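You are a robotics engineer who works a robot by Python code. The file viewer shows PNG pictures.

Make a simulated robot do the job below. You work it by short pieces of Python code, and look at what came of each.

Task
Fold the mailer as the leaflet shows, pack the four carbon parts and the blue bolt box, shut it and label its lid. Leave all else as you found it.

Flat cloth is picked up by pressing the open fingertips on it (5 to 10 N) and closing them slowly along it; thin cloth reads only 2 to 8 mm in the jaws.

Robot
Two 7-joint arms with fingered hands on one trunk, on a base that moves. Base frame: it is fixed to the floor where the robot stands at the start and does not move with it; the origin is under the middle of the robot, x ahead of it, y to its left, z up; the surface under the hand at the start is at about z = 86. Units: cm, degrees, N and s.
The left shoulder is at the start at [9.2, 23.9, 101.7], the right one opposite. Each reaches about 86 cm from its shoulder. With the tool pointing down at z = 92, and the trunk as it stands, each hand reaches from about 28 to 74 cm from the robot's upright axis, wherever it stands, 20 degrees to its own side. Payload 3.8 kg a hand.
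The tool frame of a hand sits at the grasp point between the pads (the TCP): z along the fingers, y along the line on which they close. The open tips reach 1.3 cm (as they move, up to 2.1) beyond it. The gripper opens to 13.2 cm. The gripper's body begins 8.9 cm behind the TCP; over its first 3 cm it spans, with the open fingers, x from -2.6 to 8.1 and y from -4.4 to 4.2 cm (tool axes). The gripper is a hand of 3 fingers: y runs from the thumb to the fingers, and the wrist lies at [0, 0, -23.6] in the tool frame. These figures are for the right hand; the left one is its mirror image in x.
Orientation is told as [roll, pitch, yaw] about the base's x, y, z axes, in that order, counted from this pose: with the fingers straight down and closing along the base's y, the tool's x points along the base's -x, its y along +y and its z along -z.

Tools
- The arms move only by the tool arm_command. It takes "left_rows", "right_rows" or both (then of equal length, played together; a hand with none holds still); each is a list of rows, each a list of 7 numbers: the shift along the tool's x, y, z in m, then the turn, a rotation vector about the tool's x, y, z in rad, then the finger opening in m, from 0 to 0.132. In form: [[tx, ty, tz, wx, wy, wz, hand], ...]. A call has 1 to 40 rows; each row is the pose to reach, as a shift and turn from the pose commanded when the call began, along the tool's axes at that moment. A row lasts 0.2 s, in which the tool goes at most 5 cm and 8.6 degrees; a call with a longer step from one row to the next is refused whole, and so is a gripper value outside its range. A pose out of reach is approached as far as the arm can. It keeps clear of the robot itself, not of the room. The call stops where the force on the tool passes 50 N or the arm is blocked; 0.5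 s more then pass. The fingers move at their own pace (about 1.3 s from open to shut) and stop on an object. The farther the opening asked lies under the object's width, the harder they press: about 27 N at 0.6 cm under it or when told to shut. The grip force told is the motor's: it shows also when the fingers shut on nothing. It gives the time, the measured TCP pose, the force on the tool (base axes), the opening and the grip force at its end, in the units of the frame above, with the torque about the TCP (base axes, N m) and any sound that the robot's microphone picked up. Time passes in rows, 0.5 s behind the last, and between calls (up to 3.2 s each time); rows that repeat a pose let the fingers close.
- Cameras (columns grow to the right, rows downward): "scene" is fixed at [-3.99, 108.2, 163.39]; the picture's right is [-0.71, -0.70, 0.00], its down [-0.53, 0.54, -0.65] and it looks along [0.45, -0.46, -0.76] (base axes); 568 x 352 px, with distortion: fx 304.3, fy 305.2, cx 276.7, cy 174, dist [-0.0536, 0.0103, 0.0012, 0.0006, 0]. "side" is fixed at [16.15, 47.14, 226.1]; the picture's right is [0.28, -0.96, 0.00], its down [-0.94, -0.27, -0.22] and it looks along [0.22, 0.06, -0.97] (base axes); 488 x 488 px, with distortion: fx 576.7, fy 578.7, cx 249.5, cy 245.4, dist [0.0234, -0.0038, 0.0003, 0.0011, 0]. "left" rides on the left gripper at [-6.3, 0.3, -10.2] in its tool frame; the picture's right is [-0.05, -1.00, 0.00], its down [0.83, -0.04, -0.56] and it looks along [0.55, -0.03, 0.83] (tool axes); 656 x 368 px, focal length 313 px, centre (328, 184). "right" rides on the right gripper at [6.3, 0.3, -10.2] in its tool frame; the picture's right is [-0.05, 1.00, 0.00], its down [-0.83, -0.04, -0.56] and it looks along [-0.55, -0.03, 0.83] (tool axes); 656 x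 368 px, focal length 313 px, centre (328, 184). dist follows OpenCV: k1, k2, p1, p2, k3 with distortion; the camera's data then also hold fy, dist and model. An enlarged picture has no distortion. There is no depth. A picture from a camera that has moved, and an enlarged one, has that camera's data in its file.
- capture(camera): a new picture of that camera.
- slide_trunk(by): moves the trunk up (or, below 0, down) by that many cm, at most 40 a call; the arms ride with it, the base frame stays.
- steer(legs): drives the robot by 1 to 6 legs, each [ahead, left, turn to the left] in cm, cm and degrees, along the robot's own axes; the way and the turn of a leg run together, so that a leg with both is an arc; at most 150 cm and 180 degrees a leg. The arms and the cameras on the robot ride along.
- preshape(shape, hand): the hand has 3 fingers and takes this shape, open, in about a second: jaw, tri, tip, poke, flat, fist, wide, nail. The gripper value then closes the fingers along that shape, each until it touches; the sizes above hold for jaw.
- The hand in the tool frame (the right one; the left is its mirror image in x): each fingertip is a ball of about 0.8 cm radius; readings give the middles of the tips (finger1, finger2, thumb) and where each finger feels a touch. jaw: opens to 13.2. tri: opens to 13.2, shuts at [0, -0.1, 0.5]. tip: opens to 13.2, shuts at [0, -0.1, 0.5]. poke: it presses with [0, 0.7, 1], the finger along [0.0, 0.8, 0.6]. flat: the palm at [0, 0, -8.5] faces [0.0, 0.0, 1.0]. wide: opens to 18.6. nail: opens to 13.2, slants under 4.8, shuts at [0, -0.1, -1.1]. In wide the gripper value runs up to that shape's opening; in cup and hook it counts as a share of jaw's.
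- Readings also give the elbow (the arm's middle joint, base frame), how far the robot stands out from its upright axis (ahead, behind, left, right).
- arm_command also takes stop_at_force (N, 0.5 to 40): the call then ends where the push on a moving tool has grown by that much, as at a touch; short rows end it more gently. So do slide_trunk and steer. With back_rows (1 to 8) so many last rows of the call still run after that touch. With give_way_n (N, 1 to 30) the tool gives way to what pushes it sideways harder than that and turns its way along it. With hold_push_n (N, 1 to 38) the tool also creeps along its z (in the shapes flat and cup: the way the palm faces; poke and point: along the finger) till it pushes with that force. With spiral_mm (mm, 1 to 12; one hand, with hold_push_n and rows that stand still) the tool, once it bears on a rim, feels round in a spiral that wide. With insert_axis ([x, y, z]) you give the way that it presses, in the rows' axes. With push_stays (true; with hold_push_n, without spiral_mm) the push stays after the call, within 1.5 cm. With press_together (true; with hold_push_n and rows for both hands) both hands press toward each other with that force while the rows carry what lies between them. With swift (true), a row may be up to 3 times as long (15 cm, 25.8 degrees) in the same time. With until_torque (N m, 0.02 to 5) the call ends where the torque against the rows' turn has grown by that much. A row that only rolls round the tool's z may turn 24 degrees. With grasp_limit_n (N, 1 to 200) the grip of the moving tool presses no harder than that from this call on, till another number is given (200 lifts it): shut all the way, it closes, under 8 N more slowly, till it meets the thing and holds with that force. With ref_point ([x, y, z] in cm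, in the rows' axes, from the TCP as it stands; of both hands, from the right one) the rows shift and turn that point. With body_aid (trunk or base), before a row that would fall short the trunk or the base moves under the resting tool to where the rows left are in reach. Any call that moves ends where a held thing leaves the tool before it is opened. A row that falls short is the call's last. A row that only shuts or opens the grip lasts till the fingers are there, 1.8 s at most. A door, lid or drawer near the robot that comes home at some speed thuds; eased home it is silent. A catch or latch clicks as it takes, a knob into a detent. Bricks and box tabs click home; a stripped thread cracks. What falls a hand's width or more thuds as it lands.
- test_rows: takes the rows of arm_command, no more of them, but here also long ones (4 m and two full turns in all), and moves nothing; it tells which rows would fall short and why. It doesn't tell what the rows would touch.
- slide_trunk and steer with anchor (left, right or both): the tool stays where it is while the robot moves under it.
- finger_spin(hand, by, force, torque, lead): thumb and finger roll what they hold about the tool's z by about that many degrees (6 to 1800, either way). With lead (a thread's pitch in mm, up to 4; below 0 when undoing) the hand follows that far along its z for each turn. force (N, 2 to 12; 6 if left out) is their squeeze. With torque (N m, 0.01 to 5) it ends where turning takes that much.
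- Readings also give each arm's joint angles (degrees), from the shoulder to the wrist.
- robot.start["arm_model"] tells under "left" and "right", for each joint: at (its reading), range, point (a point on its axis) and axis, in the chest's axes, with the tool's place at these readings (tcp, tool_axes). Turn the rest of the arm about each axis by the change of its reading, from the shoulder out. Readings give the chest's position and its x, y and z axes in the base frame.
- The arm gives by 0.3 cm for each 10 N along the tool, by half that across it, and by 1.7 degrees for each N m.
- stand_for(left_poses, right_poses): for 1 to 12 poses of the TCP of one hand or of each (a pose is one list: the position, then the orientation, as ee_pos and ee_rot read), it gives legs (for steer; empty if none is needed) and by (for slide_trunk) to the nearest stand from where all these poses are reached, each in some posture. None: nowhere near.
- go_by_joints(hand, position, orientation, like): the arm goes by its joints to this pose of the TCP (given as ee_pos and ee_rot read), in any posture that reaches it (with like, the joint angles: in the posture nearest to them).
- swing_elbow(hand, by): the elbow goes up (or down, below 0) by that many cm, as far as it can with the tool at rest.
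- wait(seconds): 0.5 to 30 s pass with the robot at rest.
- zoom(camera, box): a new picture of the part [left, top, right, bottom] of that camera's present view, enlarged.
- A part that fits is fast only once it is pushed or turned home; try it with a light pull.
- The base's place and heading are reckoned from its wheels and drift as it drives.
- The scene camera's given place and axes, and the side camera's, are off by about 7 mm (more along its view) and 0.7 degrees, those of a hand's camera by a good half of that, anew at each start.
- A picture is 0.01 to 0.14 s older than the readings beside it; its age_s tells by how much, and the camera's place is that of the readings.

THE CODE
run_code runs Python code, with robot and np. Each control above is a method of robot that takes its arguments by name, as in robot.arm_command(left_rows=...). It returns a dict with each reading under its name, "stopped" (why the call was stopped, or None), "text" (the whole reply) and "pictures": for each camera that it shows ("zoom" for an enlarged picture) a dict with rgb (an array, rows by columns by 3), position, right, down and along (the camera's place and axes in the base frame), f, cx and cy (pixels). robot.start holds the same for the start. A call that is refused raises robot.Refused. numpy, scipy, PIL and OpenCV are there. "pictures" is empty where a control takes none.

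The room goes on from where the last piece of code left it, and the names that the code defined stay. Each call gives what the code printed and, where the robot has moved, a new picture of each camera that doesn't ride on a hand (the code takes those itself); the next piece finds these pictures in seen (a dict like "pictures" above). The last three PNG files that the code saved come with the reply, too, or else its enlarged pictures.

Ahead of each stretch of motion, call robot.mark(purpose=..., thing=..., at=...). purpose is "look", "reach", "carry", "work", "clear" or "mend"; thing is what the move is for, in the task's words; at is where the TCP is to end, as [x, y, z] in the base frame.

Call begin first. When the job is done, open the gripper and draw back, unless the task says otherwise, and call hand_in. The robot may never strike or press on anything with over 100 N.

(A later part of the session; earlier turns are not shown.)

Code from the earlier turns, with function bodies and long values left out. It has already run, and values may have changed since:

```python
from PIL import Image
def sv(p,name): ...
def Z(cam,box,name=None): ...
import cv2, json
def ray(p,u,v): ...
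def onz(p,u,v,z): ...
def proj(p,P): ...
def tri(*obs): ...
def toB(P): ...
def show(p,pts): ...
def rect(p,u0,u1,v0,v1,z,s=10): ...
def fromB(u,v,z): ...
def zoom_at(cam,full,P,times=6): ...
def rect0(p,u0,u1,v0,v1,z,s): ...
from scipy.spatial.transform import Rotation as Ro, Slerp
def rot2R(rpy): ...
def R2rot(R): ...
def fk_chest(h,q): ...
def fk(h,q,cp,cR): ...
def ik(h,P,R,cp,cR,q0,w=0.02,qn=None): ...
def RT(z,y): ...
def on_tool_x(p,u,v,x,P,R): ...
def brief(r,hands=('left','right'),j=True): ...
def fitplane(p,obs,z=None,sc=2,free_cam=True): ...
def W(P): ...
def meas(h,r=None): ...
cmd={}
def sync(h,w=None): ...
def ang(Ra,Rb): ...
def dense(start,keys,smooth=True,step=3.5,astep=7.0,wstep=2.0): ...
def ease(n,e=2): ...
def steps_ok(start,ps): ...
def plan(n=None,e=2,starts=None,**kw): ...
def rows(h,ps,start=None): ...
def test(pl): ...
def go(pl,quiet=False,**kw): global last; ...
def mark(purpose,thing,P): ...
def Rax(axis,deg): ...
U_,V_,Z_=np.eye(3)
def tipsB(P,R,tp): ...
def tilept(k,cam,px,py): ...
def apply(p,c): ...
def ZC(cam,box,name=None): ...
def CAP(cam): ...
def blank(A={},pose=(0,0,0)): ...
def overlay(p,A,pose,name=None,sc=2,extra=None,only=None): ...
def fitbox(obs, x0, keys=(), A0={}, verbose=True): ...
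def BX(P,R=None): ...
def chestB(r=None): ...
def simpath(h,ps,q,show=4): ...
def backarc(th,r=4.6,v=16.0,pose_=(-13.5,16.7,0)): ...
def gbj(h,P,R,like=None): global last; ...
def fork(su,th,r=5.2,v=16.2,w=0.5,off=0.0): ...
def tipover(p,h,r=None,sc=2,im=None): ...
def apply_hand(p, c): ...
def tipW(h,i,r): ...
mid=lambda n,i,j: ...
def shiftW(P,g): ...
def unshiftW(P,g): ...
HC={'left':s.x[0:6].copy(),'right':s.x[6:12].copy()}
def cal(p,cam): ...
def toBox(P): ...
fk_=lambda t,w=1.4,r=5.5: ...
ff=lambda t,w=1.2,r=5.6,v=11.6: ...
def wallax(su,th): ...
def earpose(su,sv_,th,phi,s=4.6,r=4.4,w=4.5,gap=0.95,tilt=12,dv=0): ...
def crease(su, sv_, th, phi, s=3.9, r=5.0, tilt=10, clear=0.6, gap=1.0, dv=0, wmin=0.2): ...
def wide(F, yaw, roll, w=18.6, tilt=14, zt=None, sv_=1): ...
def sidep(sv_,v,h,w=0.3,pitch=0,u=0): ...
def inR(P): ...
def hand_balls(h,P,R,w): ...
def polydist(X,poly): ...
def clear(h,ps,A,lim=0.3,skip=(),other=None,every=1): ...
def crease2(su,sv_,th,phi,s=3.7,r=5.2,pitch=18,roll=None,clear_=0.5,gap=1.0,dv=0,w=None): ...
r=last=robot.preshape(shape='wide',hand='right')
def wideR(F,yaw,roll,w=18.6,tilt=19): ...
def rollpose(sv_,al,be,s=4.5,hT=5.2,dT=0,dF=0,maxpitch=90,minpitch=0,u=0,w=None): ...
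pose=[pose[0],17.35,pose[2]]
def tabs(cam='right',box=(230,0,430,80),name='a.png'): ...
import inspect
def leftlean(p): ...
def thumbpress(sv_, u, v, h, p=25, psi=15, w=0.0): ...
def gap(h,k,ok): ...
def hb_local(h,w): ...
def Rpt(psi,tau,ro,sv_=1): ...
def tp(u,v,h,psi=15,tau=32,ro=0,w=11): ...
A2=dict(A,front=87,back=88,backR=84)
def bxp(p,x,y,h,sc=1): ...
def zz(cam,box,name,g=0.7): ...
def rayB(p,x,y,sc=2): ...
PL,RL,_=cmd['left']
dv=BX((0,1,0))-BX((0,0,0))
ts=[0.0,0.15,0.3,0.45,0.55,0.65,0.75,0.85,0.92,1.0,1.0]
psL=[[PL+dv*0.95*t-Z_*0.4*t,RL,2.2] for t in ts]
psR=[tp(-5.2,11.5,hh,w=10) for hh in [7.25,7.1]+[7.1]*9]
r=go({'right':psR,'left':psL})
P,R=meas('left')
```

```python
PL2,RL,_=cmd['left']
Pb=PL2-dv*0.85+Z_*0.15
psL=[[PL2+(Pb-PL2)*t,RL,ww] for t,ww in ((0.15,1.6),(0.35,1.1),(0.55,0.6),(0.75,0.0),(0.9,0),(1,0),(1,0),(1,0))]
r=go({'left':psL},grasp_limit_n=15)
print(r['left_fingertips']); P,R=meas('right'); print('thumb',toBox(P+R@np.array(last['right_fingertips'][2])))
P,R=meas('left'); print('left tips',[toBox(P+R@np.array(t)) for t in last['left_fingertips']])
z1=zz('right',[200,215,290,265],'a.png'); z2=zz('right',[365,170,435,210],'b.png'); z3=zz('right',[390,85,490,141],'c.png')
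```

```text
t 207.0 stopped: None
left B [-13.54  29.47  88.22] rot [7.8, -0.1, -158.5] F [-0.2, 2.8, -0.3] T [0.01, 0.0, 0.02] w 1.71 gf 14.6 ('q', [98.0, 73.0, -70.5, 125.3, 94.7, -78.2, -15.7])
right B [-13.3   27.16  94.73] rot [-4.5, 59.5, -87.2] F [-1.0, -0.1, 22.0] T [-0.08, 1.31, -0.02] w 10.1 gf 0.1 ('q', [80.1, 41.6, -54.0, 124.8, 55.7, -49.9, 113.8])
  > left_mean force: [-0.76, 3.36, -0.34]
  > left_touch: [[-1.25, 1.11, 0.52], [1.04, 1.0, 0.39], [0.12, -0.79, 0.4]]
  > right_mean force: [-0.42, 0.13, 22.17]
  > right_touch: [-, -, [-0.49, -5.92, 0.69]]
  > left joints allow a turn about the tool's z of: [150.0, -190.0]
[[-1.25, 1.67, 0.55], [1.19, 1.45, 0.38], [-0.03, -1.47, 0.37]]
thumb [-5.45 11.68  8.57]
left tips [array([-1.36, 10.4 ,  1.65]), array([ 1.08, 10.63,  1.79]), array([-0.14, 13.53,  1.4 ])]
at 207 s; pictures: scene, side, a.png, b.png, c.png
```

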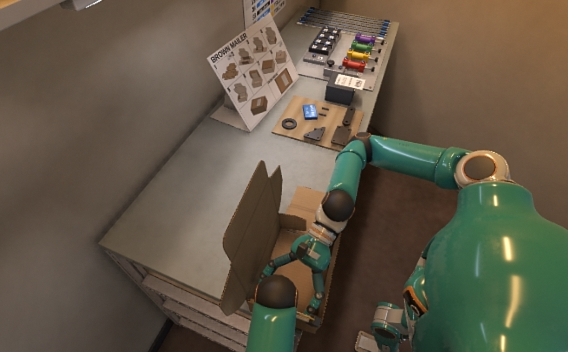

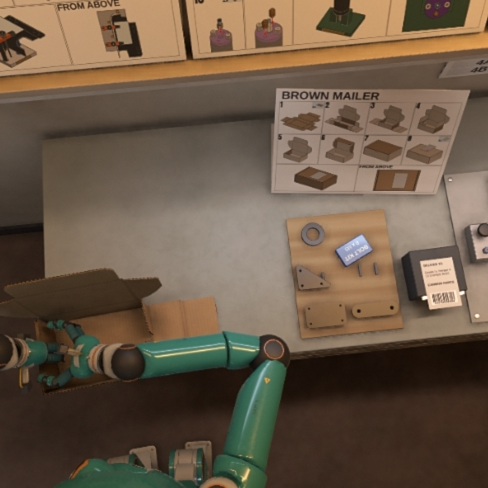

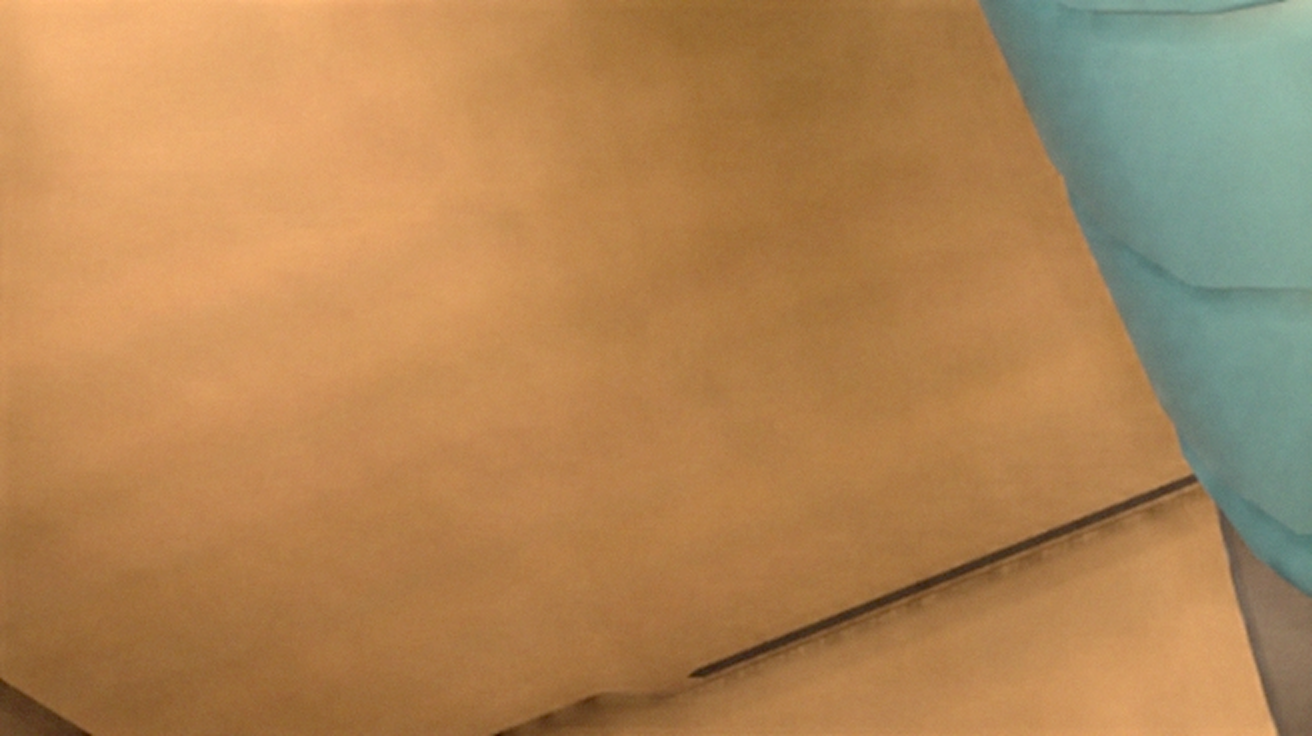

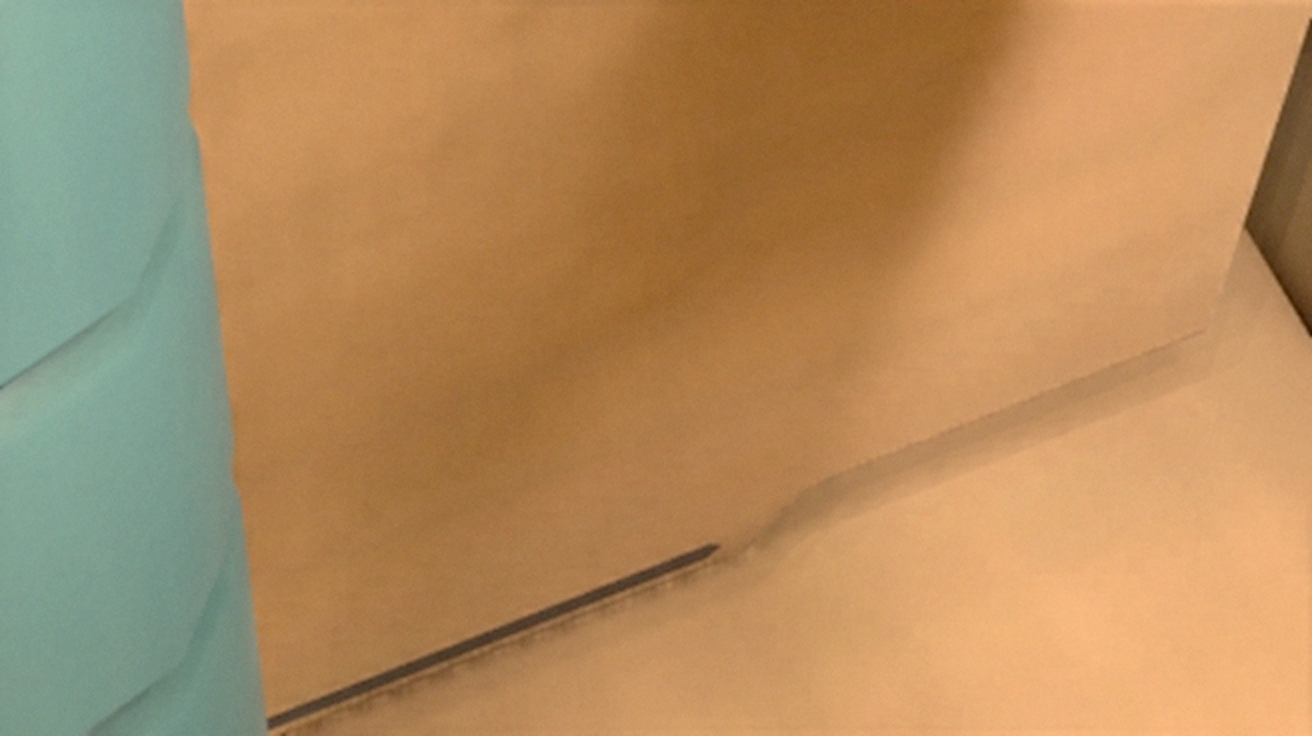

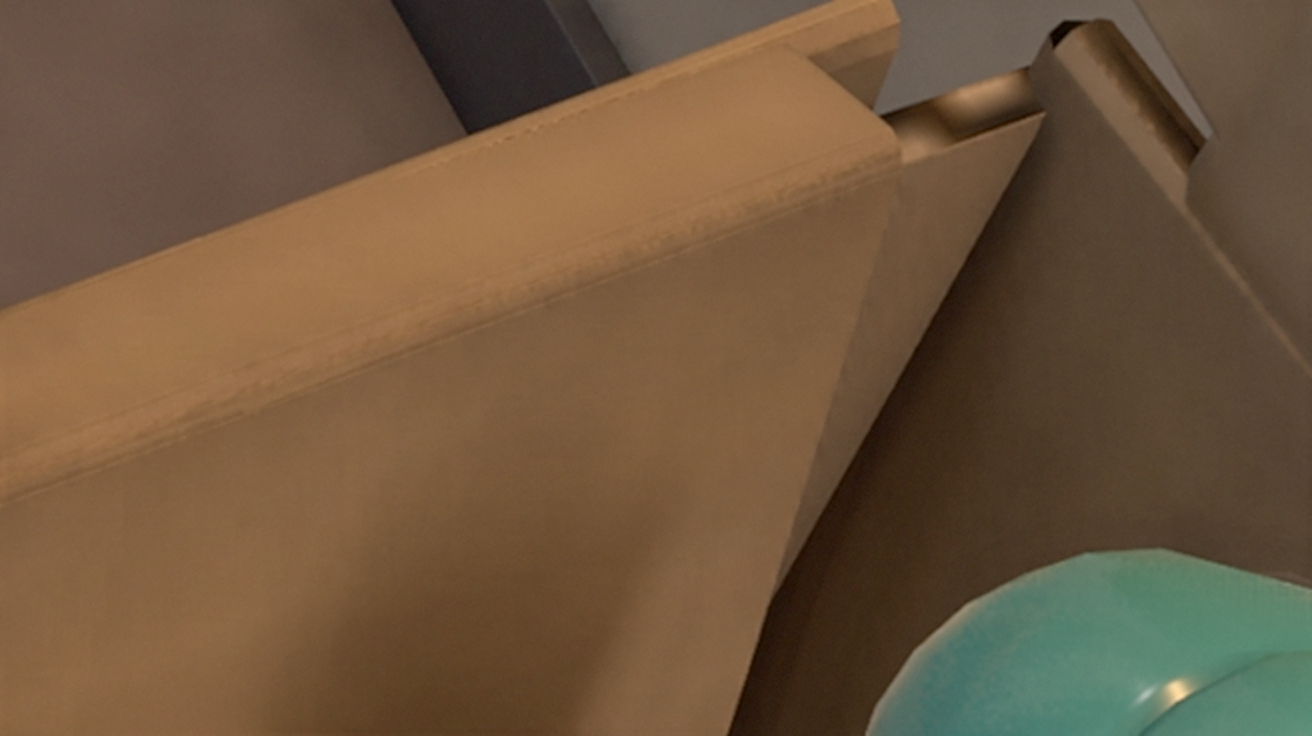

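```python
PL3,RL,_=cmd['left']
r=go({'right':[tp(-5.2,11.5,hh,w=10) for hh in (7.6,8.1,8.35,8.35,8.35,8.35)],'left':[[PL3,RL,0.0]]*6}); cmd['right']=tp(-5.2,11.5,8.35,w=10)
print(r['left_fingertips']); P,R=meas('right'); print('thumb',toBox(P+R@np.array(last['right_fingertips'][2])))
z1=zz('right',[200,215,290,265],'a.png'); z2=zz('right',[365,170,435,210],'b.png'); z3=zz('right',[390,85,490,141],'c.png')
```

```text
t 208.7 stopped: None
left B [-13.55  29.44  88.09] rot [7.9, -0.2, -158.6] F [0.7, 1.4, -2.5] T [0.02, -0.02, -0.02] w 1.13 gf 14.9 ('q', [98.0, 72.9, -70.4, 125.2, 94.7, -78.1, -15.8])
right B [-13.26  27.15  95.24] rot [-1.2, 58.4, -84.4] F [-1.1, -1.3, 4.7] T [-0.08, 0.28, 0.04] w 9.97 gf 0.2 ('q', [81.2, 41.4, -53.9, 125.4, 55.3, -51.9, 114.0])
  > left_mean force: [0.62, 1.68, -3.46]
  > left_touch: [[-1.17, 0.59, 0.36], [1.09, 0.47, 0.33], [-0.02, -0.39, 0.36]]
  > right_mean force: [-1.2, -0.92, 5.18]
  > right_touch: [-, -, [-0.55, -5.81, 0.74]]
  > left joints allow a turn about the tool's z of: [150.0, -190.0]
  > right joints allow a turn about the tool's z of: [110.0, -360.0]
[[-1.17, 1.2, 0.38], [1.25, 1.15, 0.37], [-0.03, -1.02, 0.2]]
thumb [-5.36 11.56  8.8 ]
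at 209 s; pictures: scene, side, a.png, b.png, c.png
```

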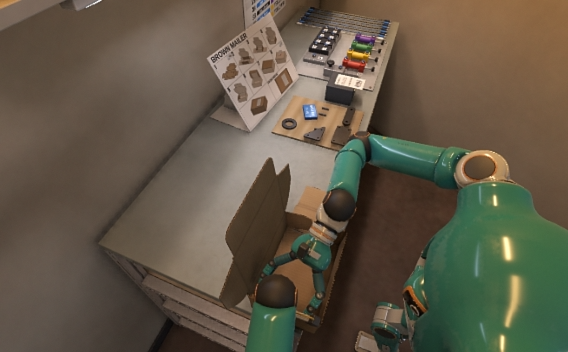

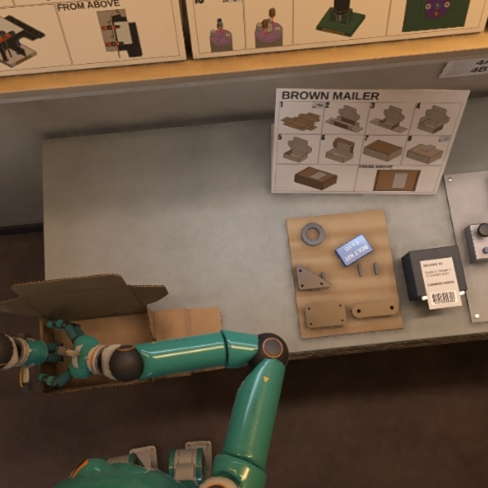

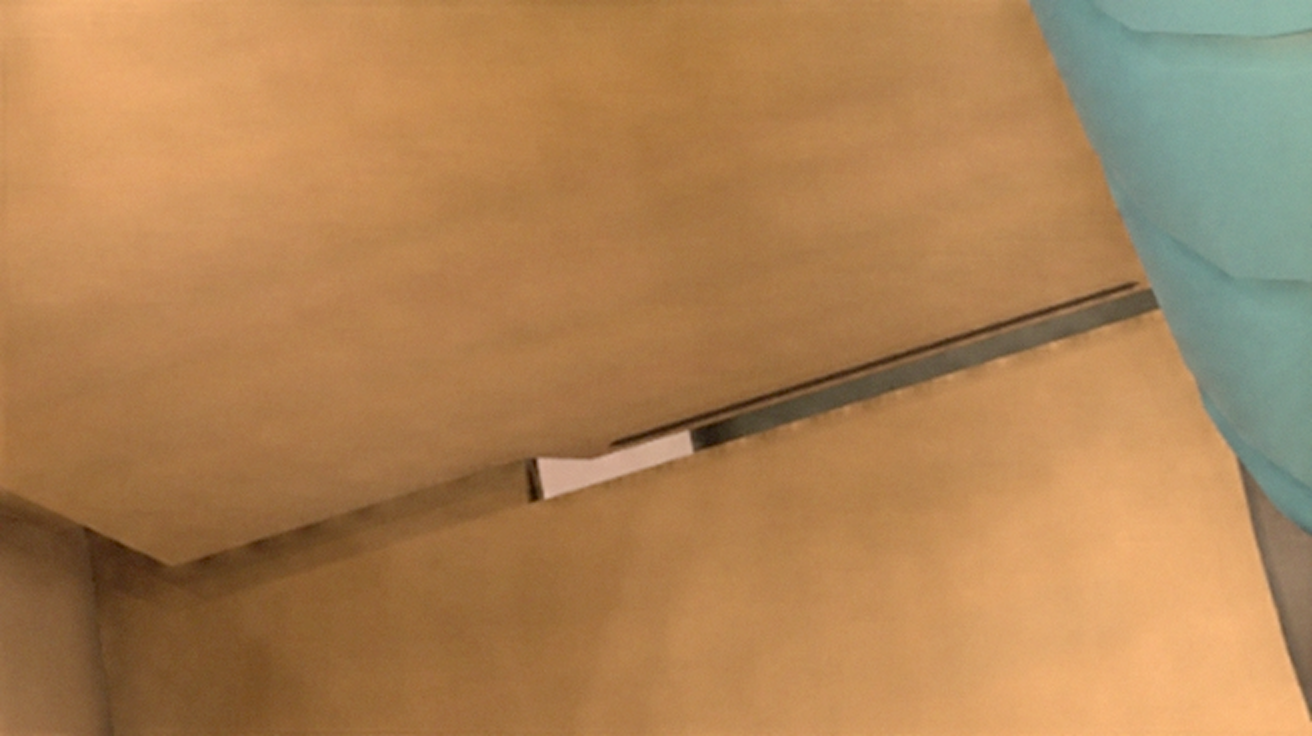

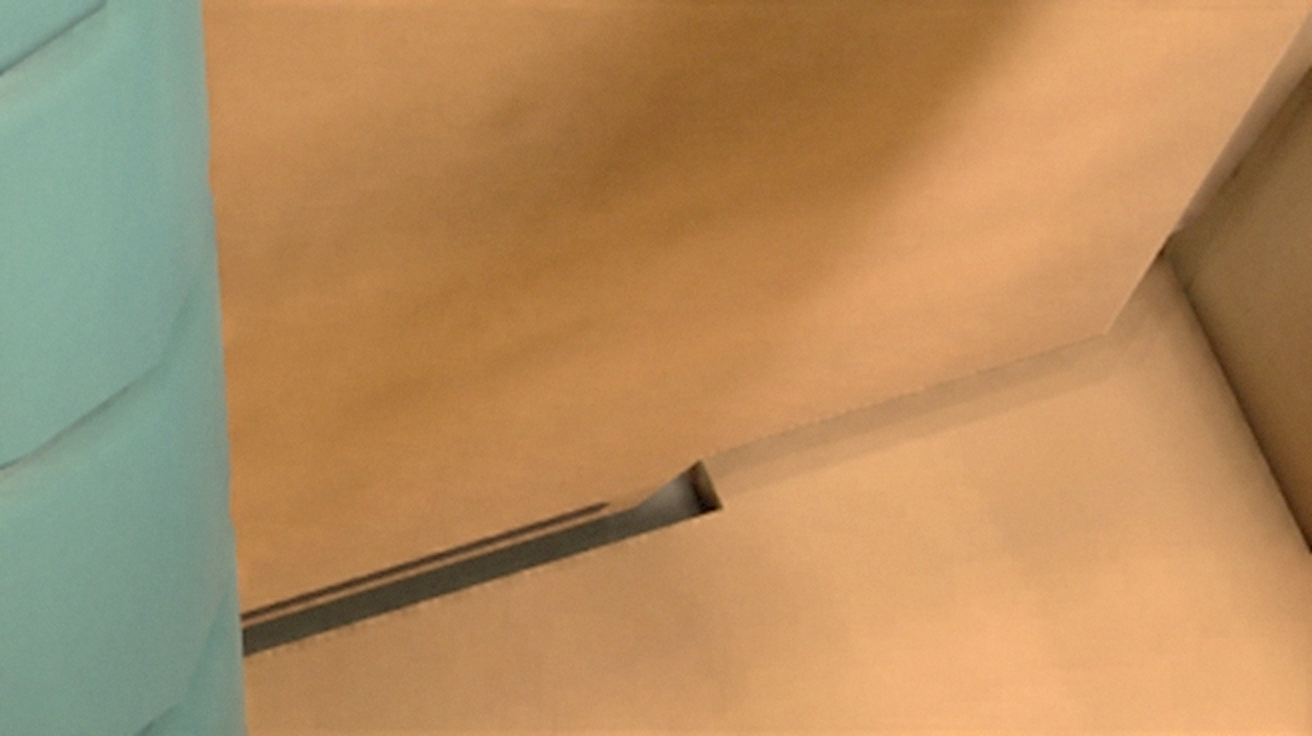

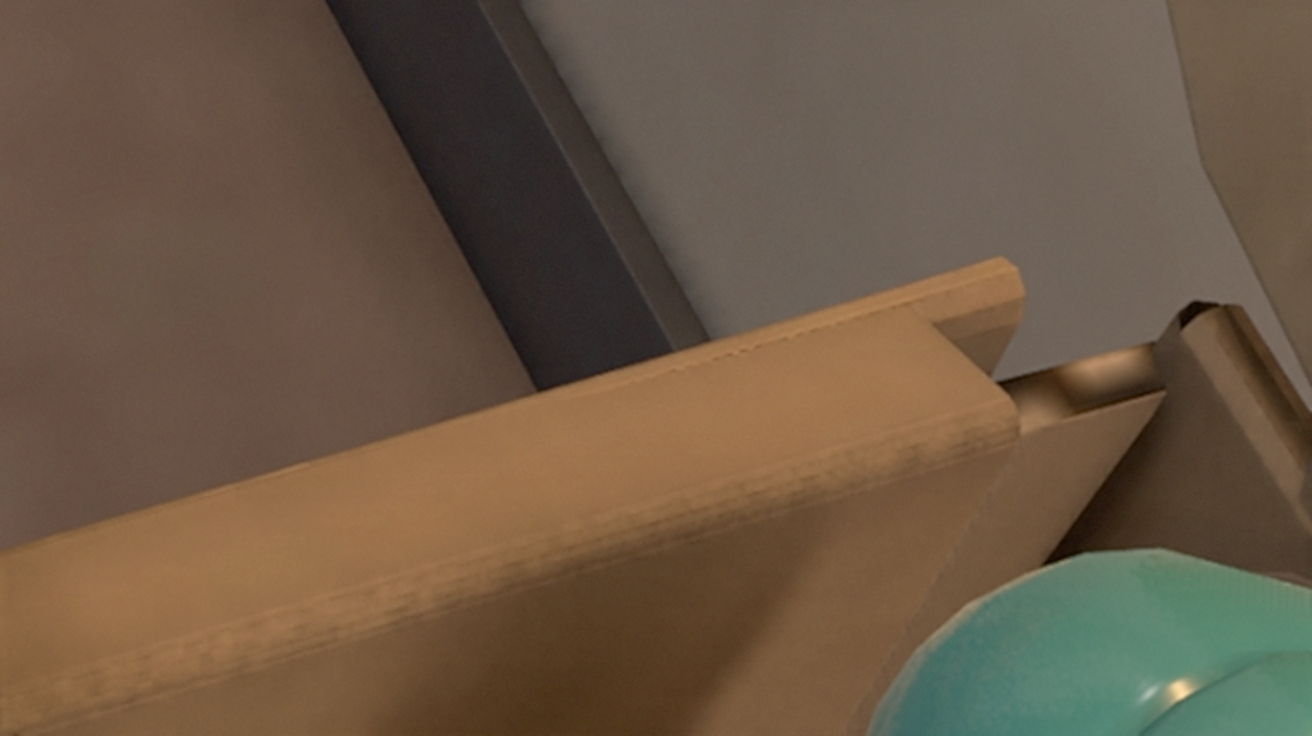

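```python
psR=[tp(-4.9,11.5,8.6,w=9.6),tp(-4.5,11.5,8.5,w=9.2)]+[tp(-4.4,11.45,hh,w=9.2) for hh in (8.0,7.5,7.1,6.8,6.8,6.8,6.8,6.8,6.8)]
psL=[[PL3,RL,ww] for ww in (0,0,0,0,0,0,0.6,1.1,1.5,1.5,1.5)]
r=go({'right':psR,'left':psL}); cmd['right']=psR[-1]
print(r['left_fingertips']); P,R=meas('right'); print('thumb',toBox(P+R@np.array(last['right_fingertips'][2])))
z1=zz('right',[200,215,290,265],'a.png'); z2=zz('right',[365,170,435,210],'b.png'); z3=zz('right',[390,85,490,141],'c.png')
```

```text
resync right off by [-0.52  0.42  0.78] 1.7
t 211.6 stopped: None
left B [-13.56  29.18  88.14] rot [8.2, -0.4, -158.3] F [4.3, -2.4, -0.7] T [0.02, -0.02, 0.09] w 1.54 gf 0.1 ('q', [98.1, 72.9, -70.2, 125.1, 95.1, -78.0, -15.7])
right B [-13.18  27.47  94.04] rot [-3.0, 58.5, -85.9] F [-8.0, 0.1, 14.2] T [-0.23, 0.72, -0.16] w 9.15 gf 0.1 ('q', [80.7, 41.3, -55.4, 124.3, 54.6, -49.9, 114.0])
  > left_mean force: [2.21, -1.71, -0.15]
  > left_touch: [[-1.32, 1.27, 0.55], [1.02, 0.79, 0.29], -]
  > right_mean force: [-6.64, 2.68, 14.06]
  > right_touch: [-, -, [-0.67, -5.31, -0.82]]
  > left joints allow a turn about the tool's z of: [150.0, -190.0]
  > right joints allow a turn about the tool's z of: [110.0, -360.0]
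[[-1.19, 1.93, 0.65], [1.23, 1.53, 0.46], [-0.03, -1.02, 0.2]]
thumb [-4.71 11.83  7.69]
at 212 s; pictures: scene, side, a.png, b.png, c.png
```

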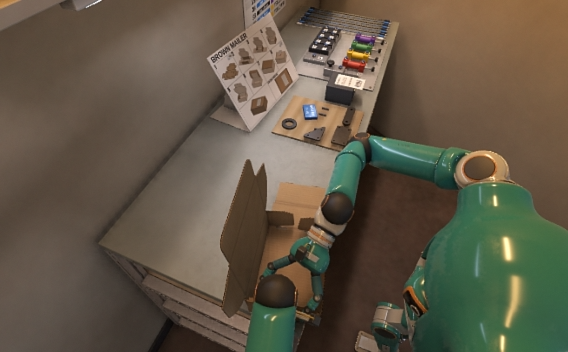

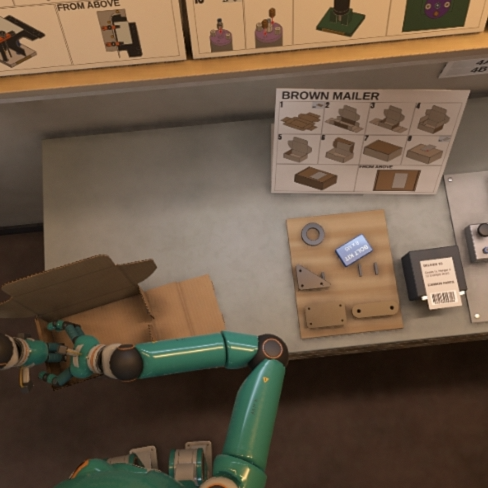

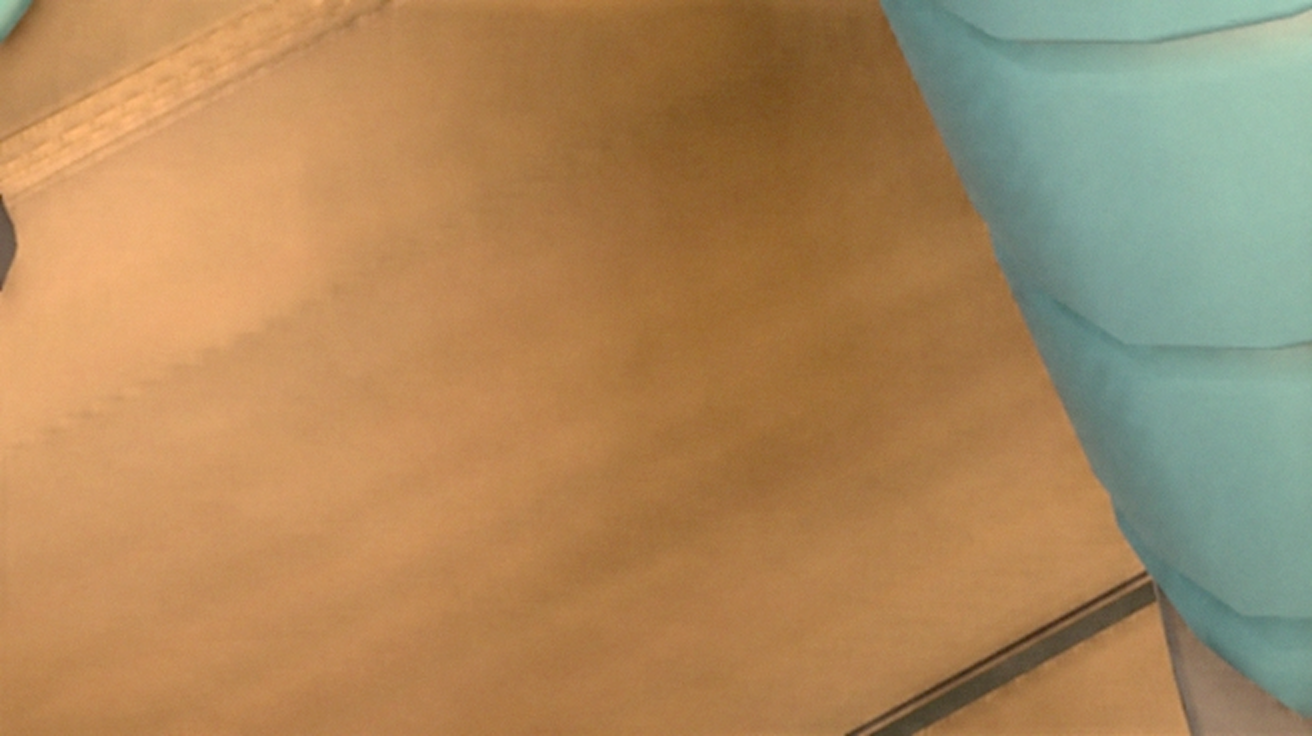

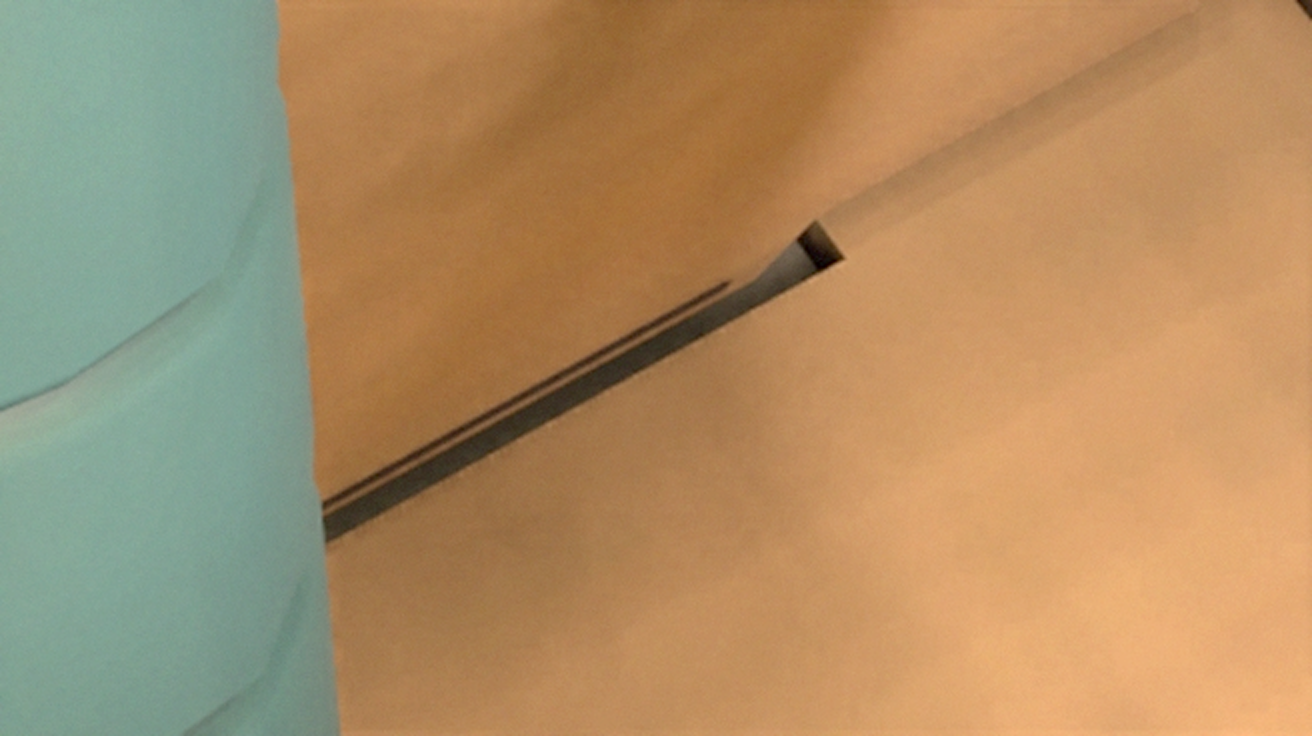

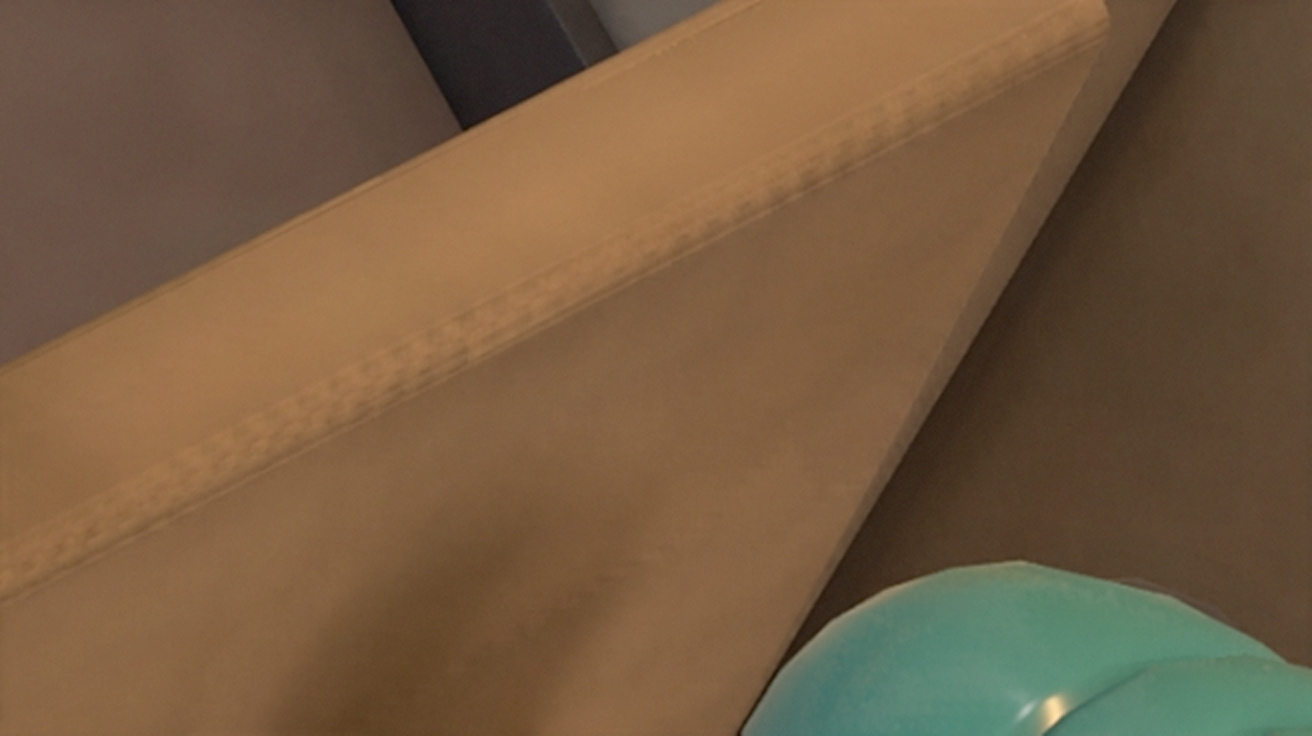

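```python
p=CAP('right'); im=cv2.resize(p['rgb'],None,fx=2,fy=2,interpolation=cv2.INTER_CUBIC).copy()
for h in ('right','left'):
    P,R=meas(h)
    for t in last[h+'_fingertips']:
        X=W(P+R@np.array(t)); q=proj(p,X); dist=(X-p['position'])@p['along']
        cv2.circle(im,tuple(int(a) for a in 2*q),int(2*p['f']*0.85/dist),(255,255,0),1)
Image.fromarray(im).save('a.png')
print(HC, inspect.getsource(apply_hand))
def tp2(uc,v,h,tau=30,w=8.0,yaw=0):
    # thumb tip and f2 tip both at (v,h), symmetric about uc
    th=np.array([0,-(w/2+0.87),0.45]); f2=np.array([-1.22,w/2+0.76,0.54]); f2=f2+np.array([0.07,0,0])
    a=(f2-th)/np.linalg.norm(f2-th); zt=np.array([0,0,1.]); zt-=a*(zt@a); zt/=np.linalg.norm(zt)
    Mt=np.c_[np.cross(a,zt),a,zt]; t=np.radians(tau)
    Mw=Rax(Z_,yaw)@RT((0,np.cos(t),-np.sin(t)),(1,0,0))
    P,R=BX((uc,v,h),Mw@Mt.T); return [P-R@(th+f2)/2,R,w]
for w in (7,8,9):
    for tau in (22,30):
        k=tp2(0.2,11.3,8.7,tau,w); print(w,tau,gap('right',k,[cmd['left'][0],cmd['left'][1],0.6]),[toBox(b[1]).round(1) for b in hand_balls('right',*k) if b[0] in('thtip','f2tip','f1tip')]); clear('right',[k],A2,0.6,skip=('outL','inL'))
```

```text
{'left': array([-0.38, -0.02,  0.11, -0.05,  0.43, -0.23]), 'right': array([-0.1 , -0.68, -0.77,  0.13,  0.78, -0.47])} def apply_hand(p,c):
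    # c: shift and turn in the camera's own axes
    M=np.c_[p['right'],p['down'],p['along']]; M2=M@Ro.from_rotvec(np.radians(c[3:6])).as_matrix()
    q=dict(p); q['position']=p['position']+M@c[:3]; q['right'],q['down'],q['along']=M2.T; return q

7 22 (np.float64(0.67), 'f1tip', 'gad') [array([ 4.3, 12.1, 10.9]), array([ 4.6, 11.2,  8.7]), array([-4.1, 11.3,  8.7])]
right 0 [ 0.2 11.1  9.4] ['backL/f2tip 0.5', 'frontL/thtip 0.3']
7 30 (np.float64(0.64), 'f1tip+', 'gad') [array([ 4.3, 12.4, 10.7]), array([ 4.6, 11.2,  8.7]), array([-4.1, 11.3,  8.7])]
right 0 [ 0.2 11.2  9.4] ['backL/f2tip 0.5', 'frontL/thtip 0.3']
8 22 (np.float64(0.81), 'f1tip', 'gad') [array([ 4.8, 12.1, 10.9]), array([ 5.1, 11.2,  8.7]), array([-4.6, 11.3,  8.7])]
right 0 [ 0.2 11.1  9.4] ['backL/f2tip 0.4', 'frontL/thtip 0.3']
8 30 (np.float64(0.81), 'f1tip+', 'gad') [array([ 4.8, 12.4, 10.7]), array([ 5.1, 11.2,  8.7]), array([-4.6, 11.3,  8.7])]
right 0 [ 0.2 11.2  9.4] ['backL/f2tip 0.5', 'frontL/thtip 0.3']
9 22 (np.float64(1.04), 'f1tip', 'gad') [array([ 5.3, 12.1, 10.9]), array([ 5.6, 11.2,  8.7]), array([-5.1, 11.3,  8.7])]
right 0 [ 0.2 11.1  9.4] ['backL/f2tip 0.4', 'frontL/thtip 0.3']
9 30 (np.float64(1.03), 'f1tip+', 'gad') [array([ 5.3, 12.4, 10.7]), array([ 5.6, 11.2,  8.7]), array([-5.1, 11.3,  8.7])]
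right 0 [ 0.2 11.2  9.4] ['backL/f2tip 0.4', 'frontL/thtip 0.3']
at 212 s; pictures: a.png
```

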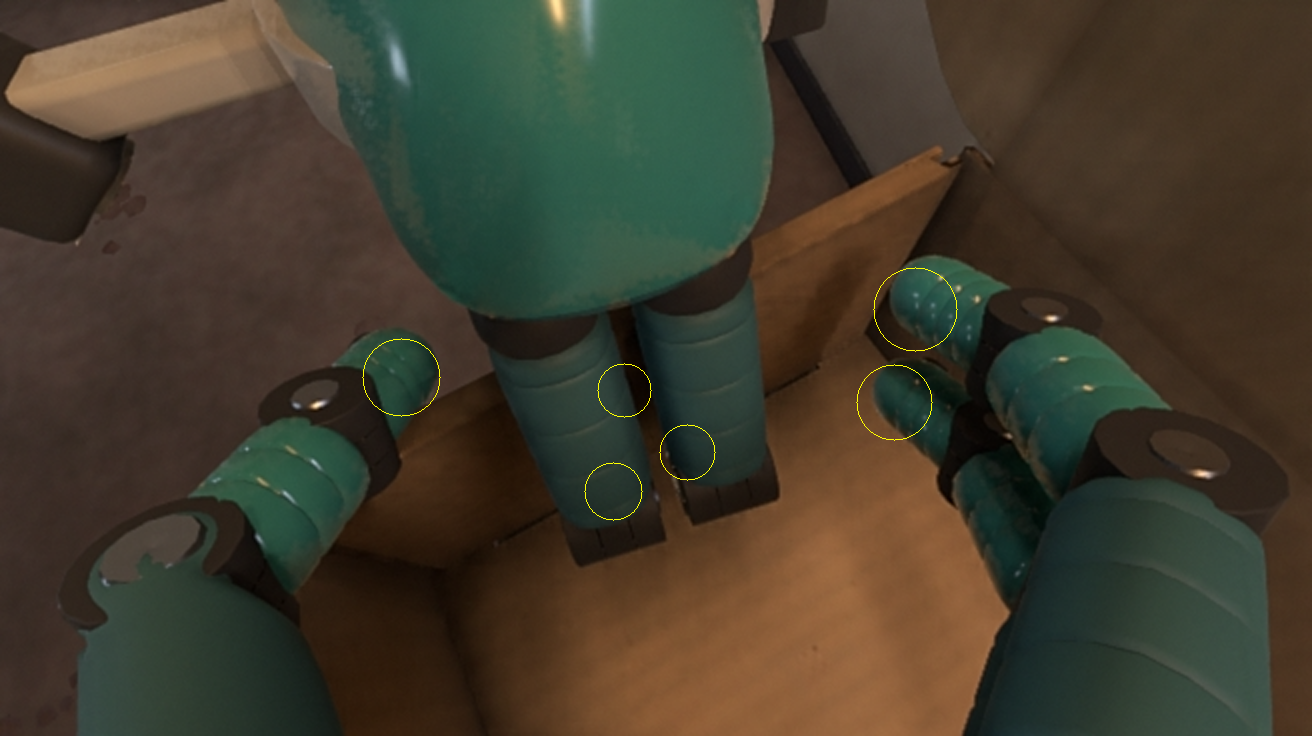

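```python
praw=robot.capture(camera='right')['pictures']['right']
P,R=meas('right'); obs=np.array([[931,297],[912,397],[397,366]])/2
for t,o in zip(last['right_fingertips'],obs): print(proj(praw,W(P+R@np.array(t))).round(1),proj(p,W(P+R@np.array(t))).round(1),o)
def leftp(pitch,v=11.9,h=2.2,w=0.0,u=-0.05):
    R=sidep(1,12,3,0,pitch)[1]; return [BX((u,v,h))-R@np.array([0,-0.05,0.3]),R,w]
print(toBox(cmd['left'][0]+cmd['left'][1]@np.array([0,-.05,.3])))
for pp in (82,76,72):
    print(pp,[gap('right',tp2(0.4,11.25,hh,25,9),leftp(pp,w=0.6)) for hh in (8.6,9.6)])
test({'left':[leftp(75)],'right':[tp2(0.4,11.25,9.5,25,9)]})
```

```text
[468.4 132.8] [457.6 154.9] [465.5 148.5]
[457.1 184.1] [447.2 201.1] [456.  198.5]
[195.9 172.8] [200.9 188.9] [198.5 183. ]
[-0.11 11.94  2.  ]
82 [(np.float64(1.34), 'f1tip', 'gad'), (np.float64(0.61), 'f1tip', 'gad')]
76 [(np.float64(1.75), 'f1tip', 'gad'), (np.float64(1.18), 'f1tip', 'gad')]
72 [(np.float64(1.81), 'thtip+', 'f1pip'), (np.float64(1.68), 'f1tip', 'gad')]
1 rows: every row is in reach
left fingertips at the last pose, as now bent (base frame): [[9.2, 91.2, 88.3], [11.3, 92.5, 88.3], [9.3, 94.4, 87.9]]
right fingertips at the last pose, as now bent (base frame): [[14.7, 95.9, 97.9], [15.3, 95.1, 95.7], [5.3, 91.2, 95.8]]
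at 212 s; pictures: scene, side
```

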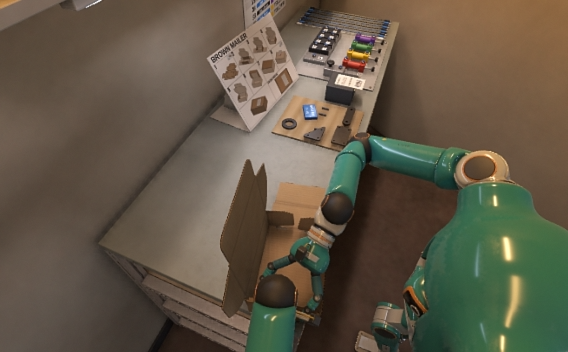

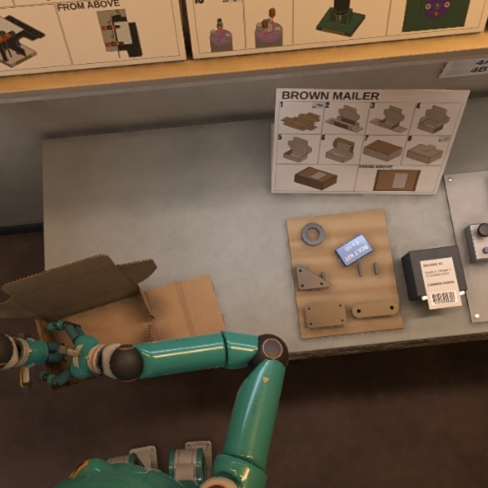

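```python
from scipy.optimize import least_squares
Xs=[W(P+R@np.array(t)) for t in last['right_fingertips']]
pold=apply_hand(praw,HC['right']); far=[]
for x,y in ((150,80),(500,80),(150,290),(500,290),(328,184)):
    o,d=ray(pold,x,y); far.append((o+d*32/(d@pold['along']),np.array([x,y])))
def resid(c):
    q=apply_hand(praw,c)
    return np.r_[np.concatenate([(proj(q,X)-o)/1.2 for X,o in zip(Xs,obs)]),np.concatenate([(proj(q,X)-o)/4 for X,o in far]),c[:3]/0.4,c[3:]/0.4]
f_=least_squares(resid,np.zeros(6)); print(f_.x.round(2),resid(f_.x).round(1)); HC_old=dict(HC); HC['right']=f_.x
kR=[tp(-4.6,11.3,9.0,w=9.2),tp(-4.7,11.1,9.8,w=9.2),tp2(0.4,10.6,9.7,26,9),tp2(0.4,11.15,9.4,25,9)]
plR=plan(right=kR,n=10)['right']
PLc,RLc,_=cmd['left']; PLe,RLe,_=leftp(74)
sl=Slerp([0,1],Ro.from_matrix([RLc,RLe]))
psL=[[PLc+(PLe-PLc)*t,sl(t).as_matrix(),ww] for t,ww in zip((0,0,0,0.1,0.35,0.65,0.9,1,1,1),(1.0,0.4,0,0,0,0,0,0,0,0))]
print([gap('right',a,b)[0] for a,b in zip(plR,psL)])
mark('mend','top of the mailer left wall',plR[-1][0])
r=go({'right':plR,'left':psL})
print(r['left_fingertips'],r['right_fingertips'])
for h in ('left','right'):
    P,R=meas(h); print(h,[toBox(P+R@np.array(t)) for t in last[h+'_fingertips']])
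p=CAP('right'); overlay(p,A2,pose,'r.png'); Image.fromarray(p['rgb']).resize((1312,736)).save('r2.png')
```

```text
[-0.13 -0.43 -0.24  0.35  0.46 -0.52] [ 0.5 -0.1 -1.1 -1.   0.   1.  -0.  -0.7  1.3 -0.8 -0.2  0.1  1.4  0.3
  0.5 -0.3 -0.3 -1.1 -0.6  0.9  1.1 -1.3]
[np.float64(1.82), np.float64(1.69), np.float64(1.69), np.float64(1.71), np.float64(1.74), np.float64(1.71), np.float64(1.71), np.float64(1.72), np.float64(1.71), np.float64(1.58)]
t 213.9 stopped: None
left B [-13.33  29.24  88.46] rot [15.9, -0.4, -158.7] F [-0.1, -1.0, -0.5] T [0.05, 0.02, 0.0] w 1.19 gf 15.1 ('q', [93.7, 77.9, -67.5, 125.7, 98.2, -70.8, -21.8])
right B [-13.27  28.5   96.35] rot [13.1, 64.2, -54.3] F [-0.4, 0.2, 0.0] T [0.01, -0.01, 0.0] w 9.03 gf 0.0 ('q', [83.8, 44.1, -56.8, 116.2, 82.3, -36.7, 76.4])
  > left_touch: [[-1.31, 1.14, 0.41], [1.07, 0.7, 0.26], [0.12, -0.08, 0.33]]
  > left joints allow a turn about the tool's z of: [150.0, -190.0]
  > right joints allow a turn about the tool's z of: [100.0, -250.0]
[[-1.21, 1.64, 0.53], [1.23, 1.2, 0.37], [0.02, -0.69, 0.1]] [[1.16, 5.31, 0.48], [-1.22, 5.32, 0.45], [-0.01, -5.39, 0.34]]
left [array([-1.12, 10.17,  2.16]), array([ 1.32, 10.63,  2.17]), array([ 0.12, 12.53,  1.92])]
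right [array([ 5.33, 12.28, 11.46]), array([ 5.59, 11.25,  9.34]), array([-5.18, 11.24,  9.42])]
at 214 s; pictures: scene, side, r.png, r2.png
```

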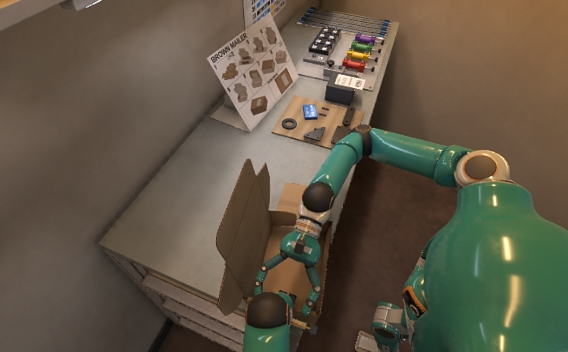

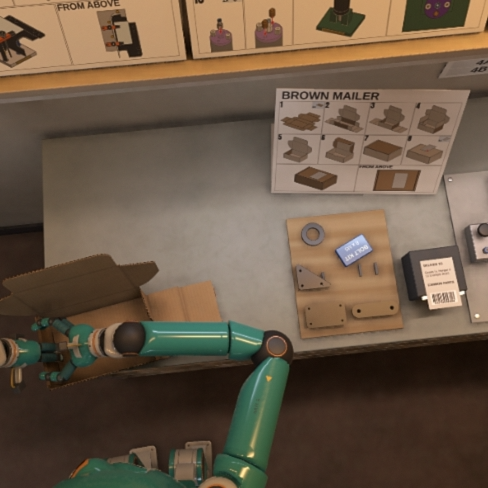

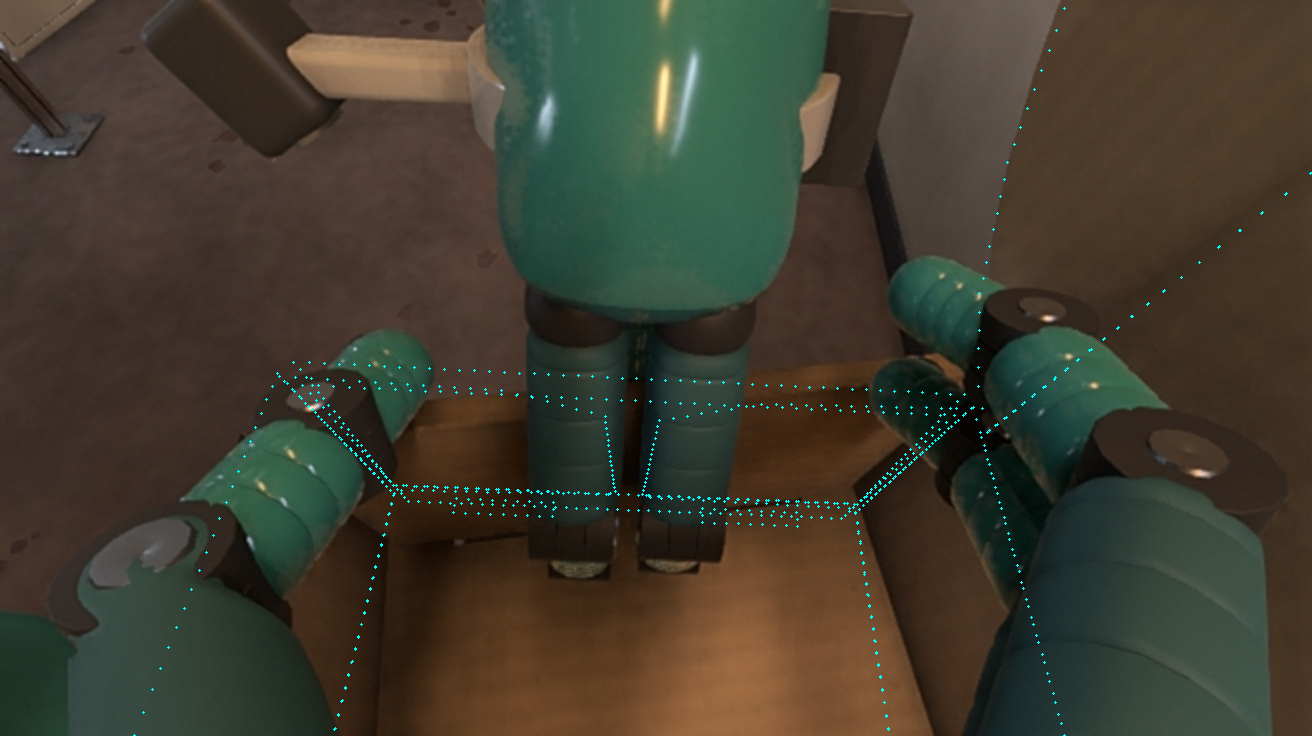

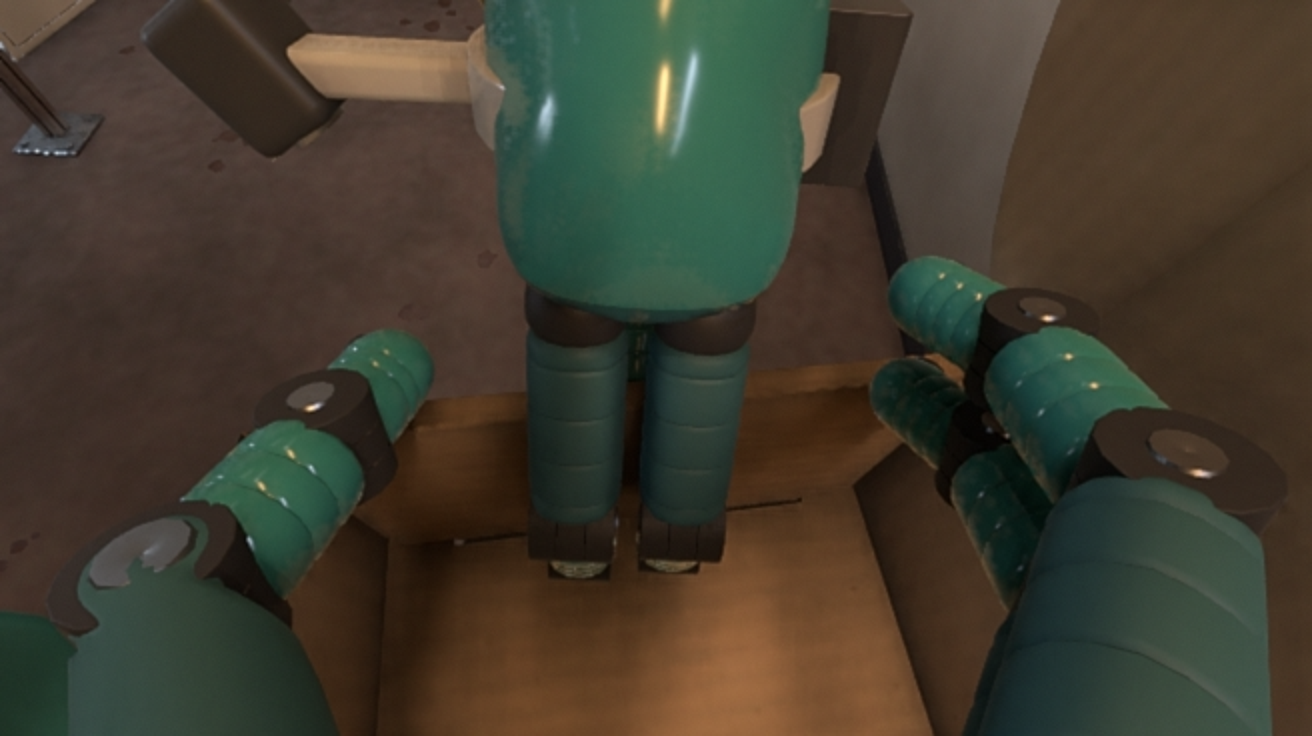

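```python
z1=zz('right',[180,180,300,290],'a.png'); z2=zz('right',[350,165,470,275],'b.png'); print(z1['rgb'].shape)
```

```text
(368, 656, 3)
at 214 s; pictures: a.png, b.png
```

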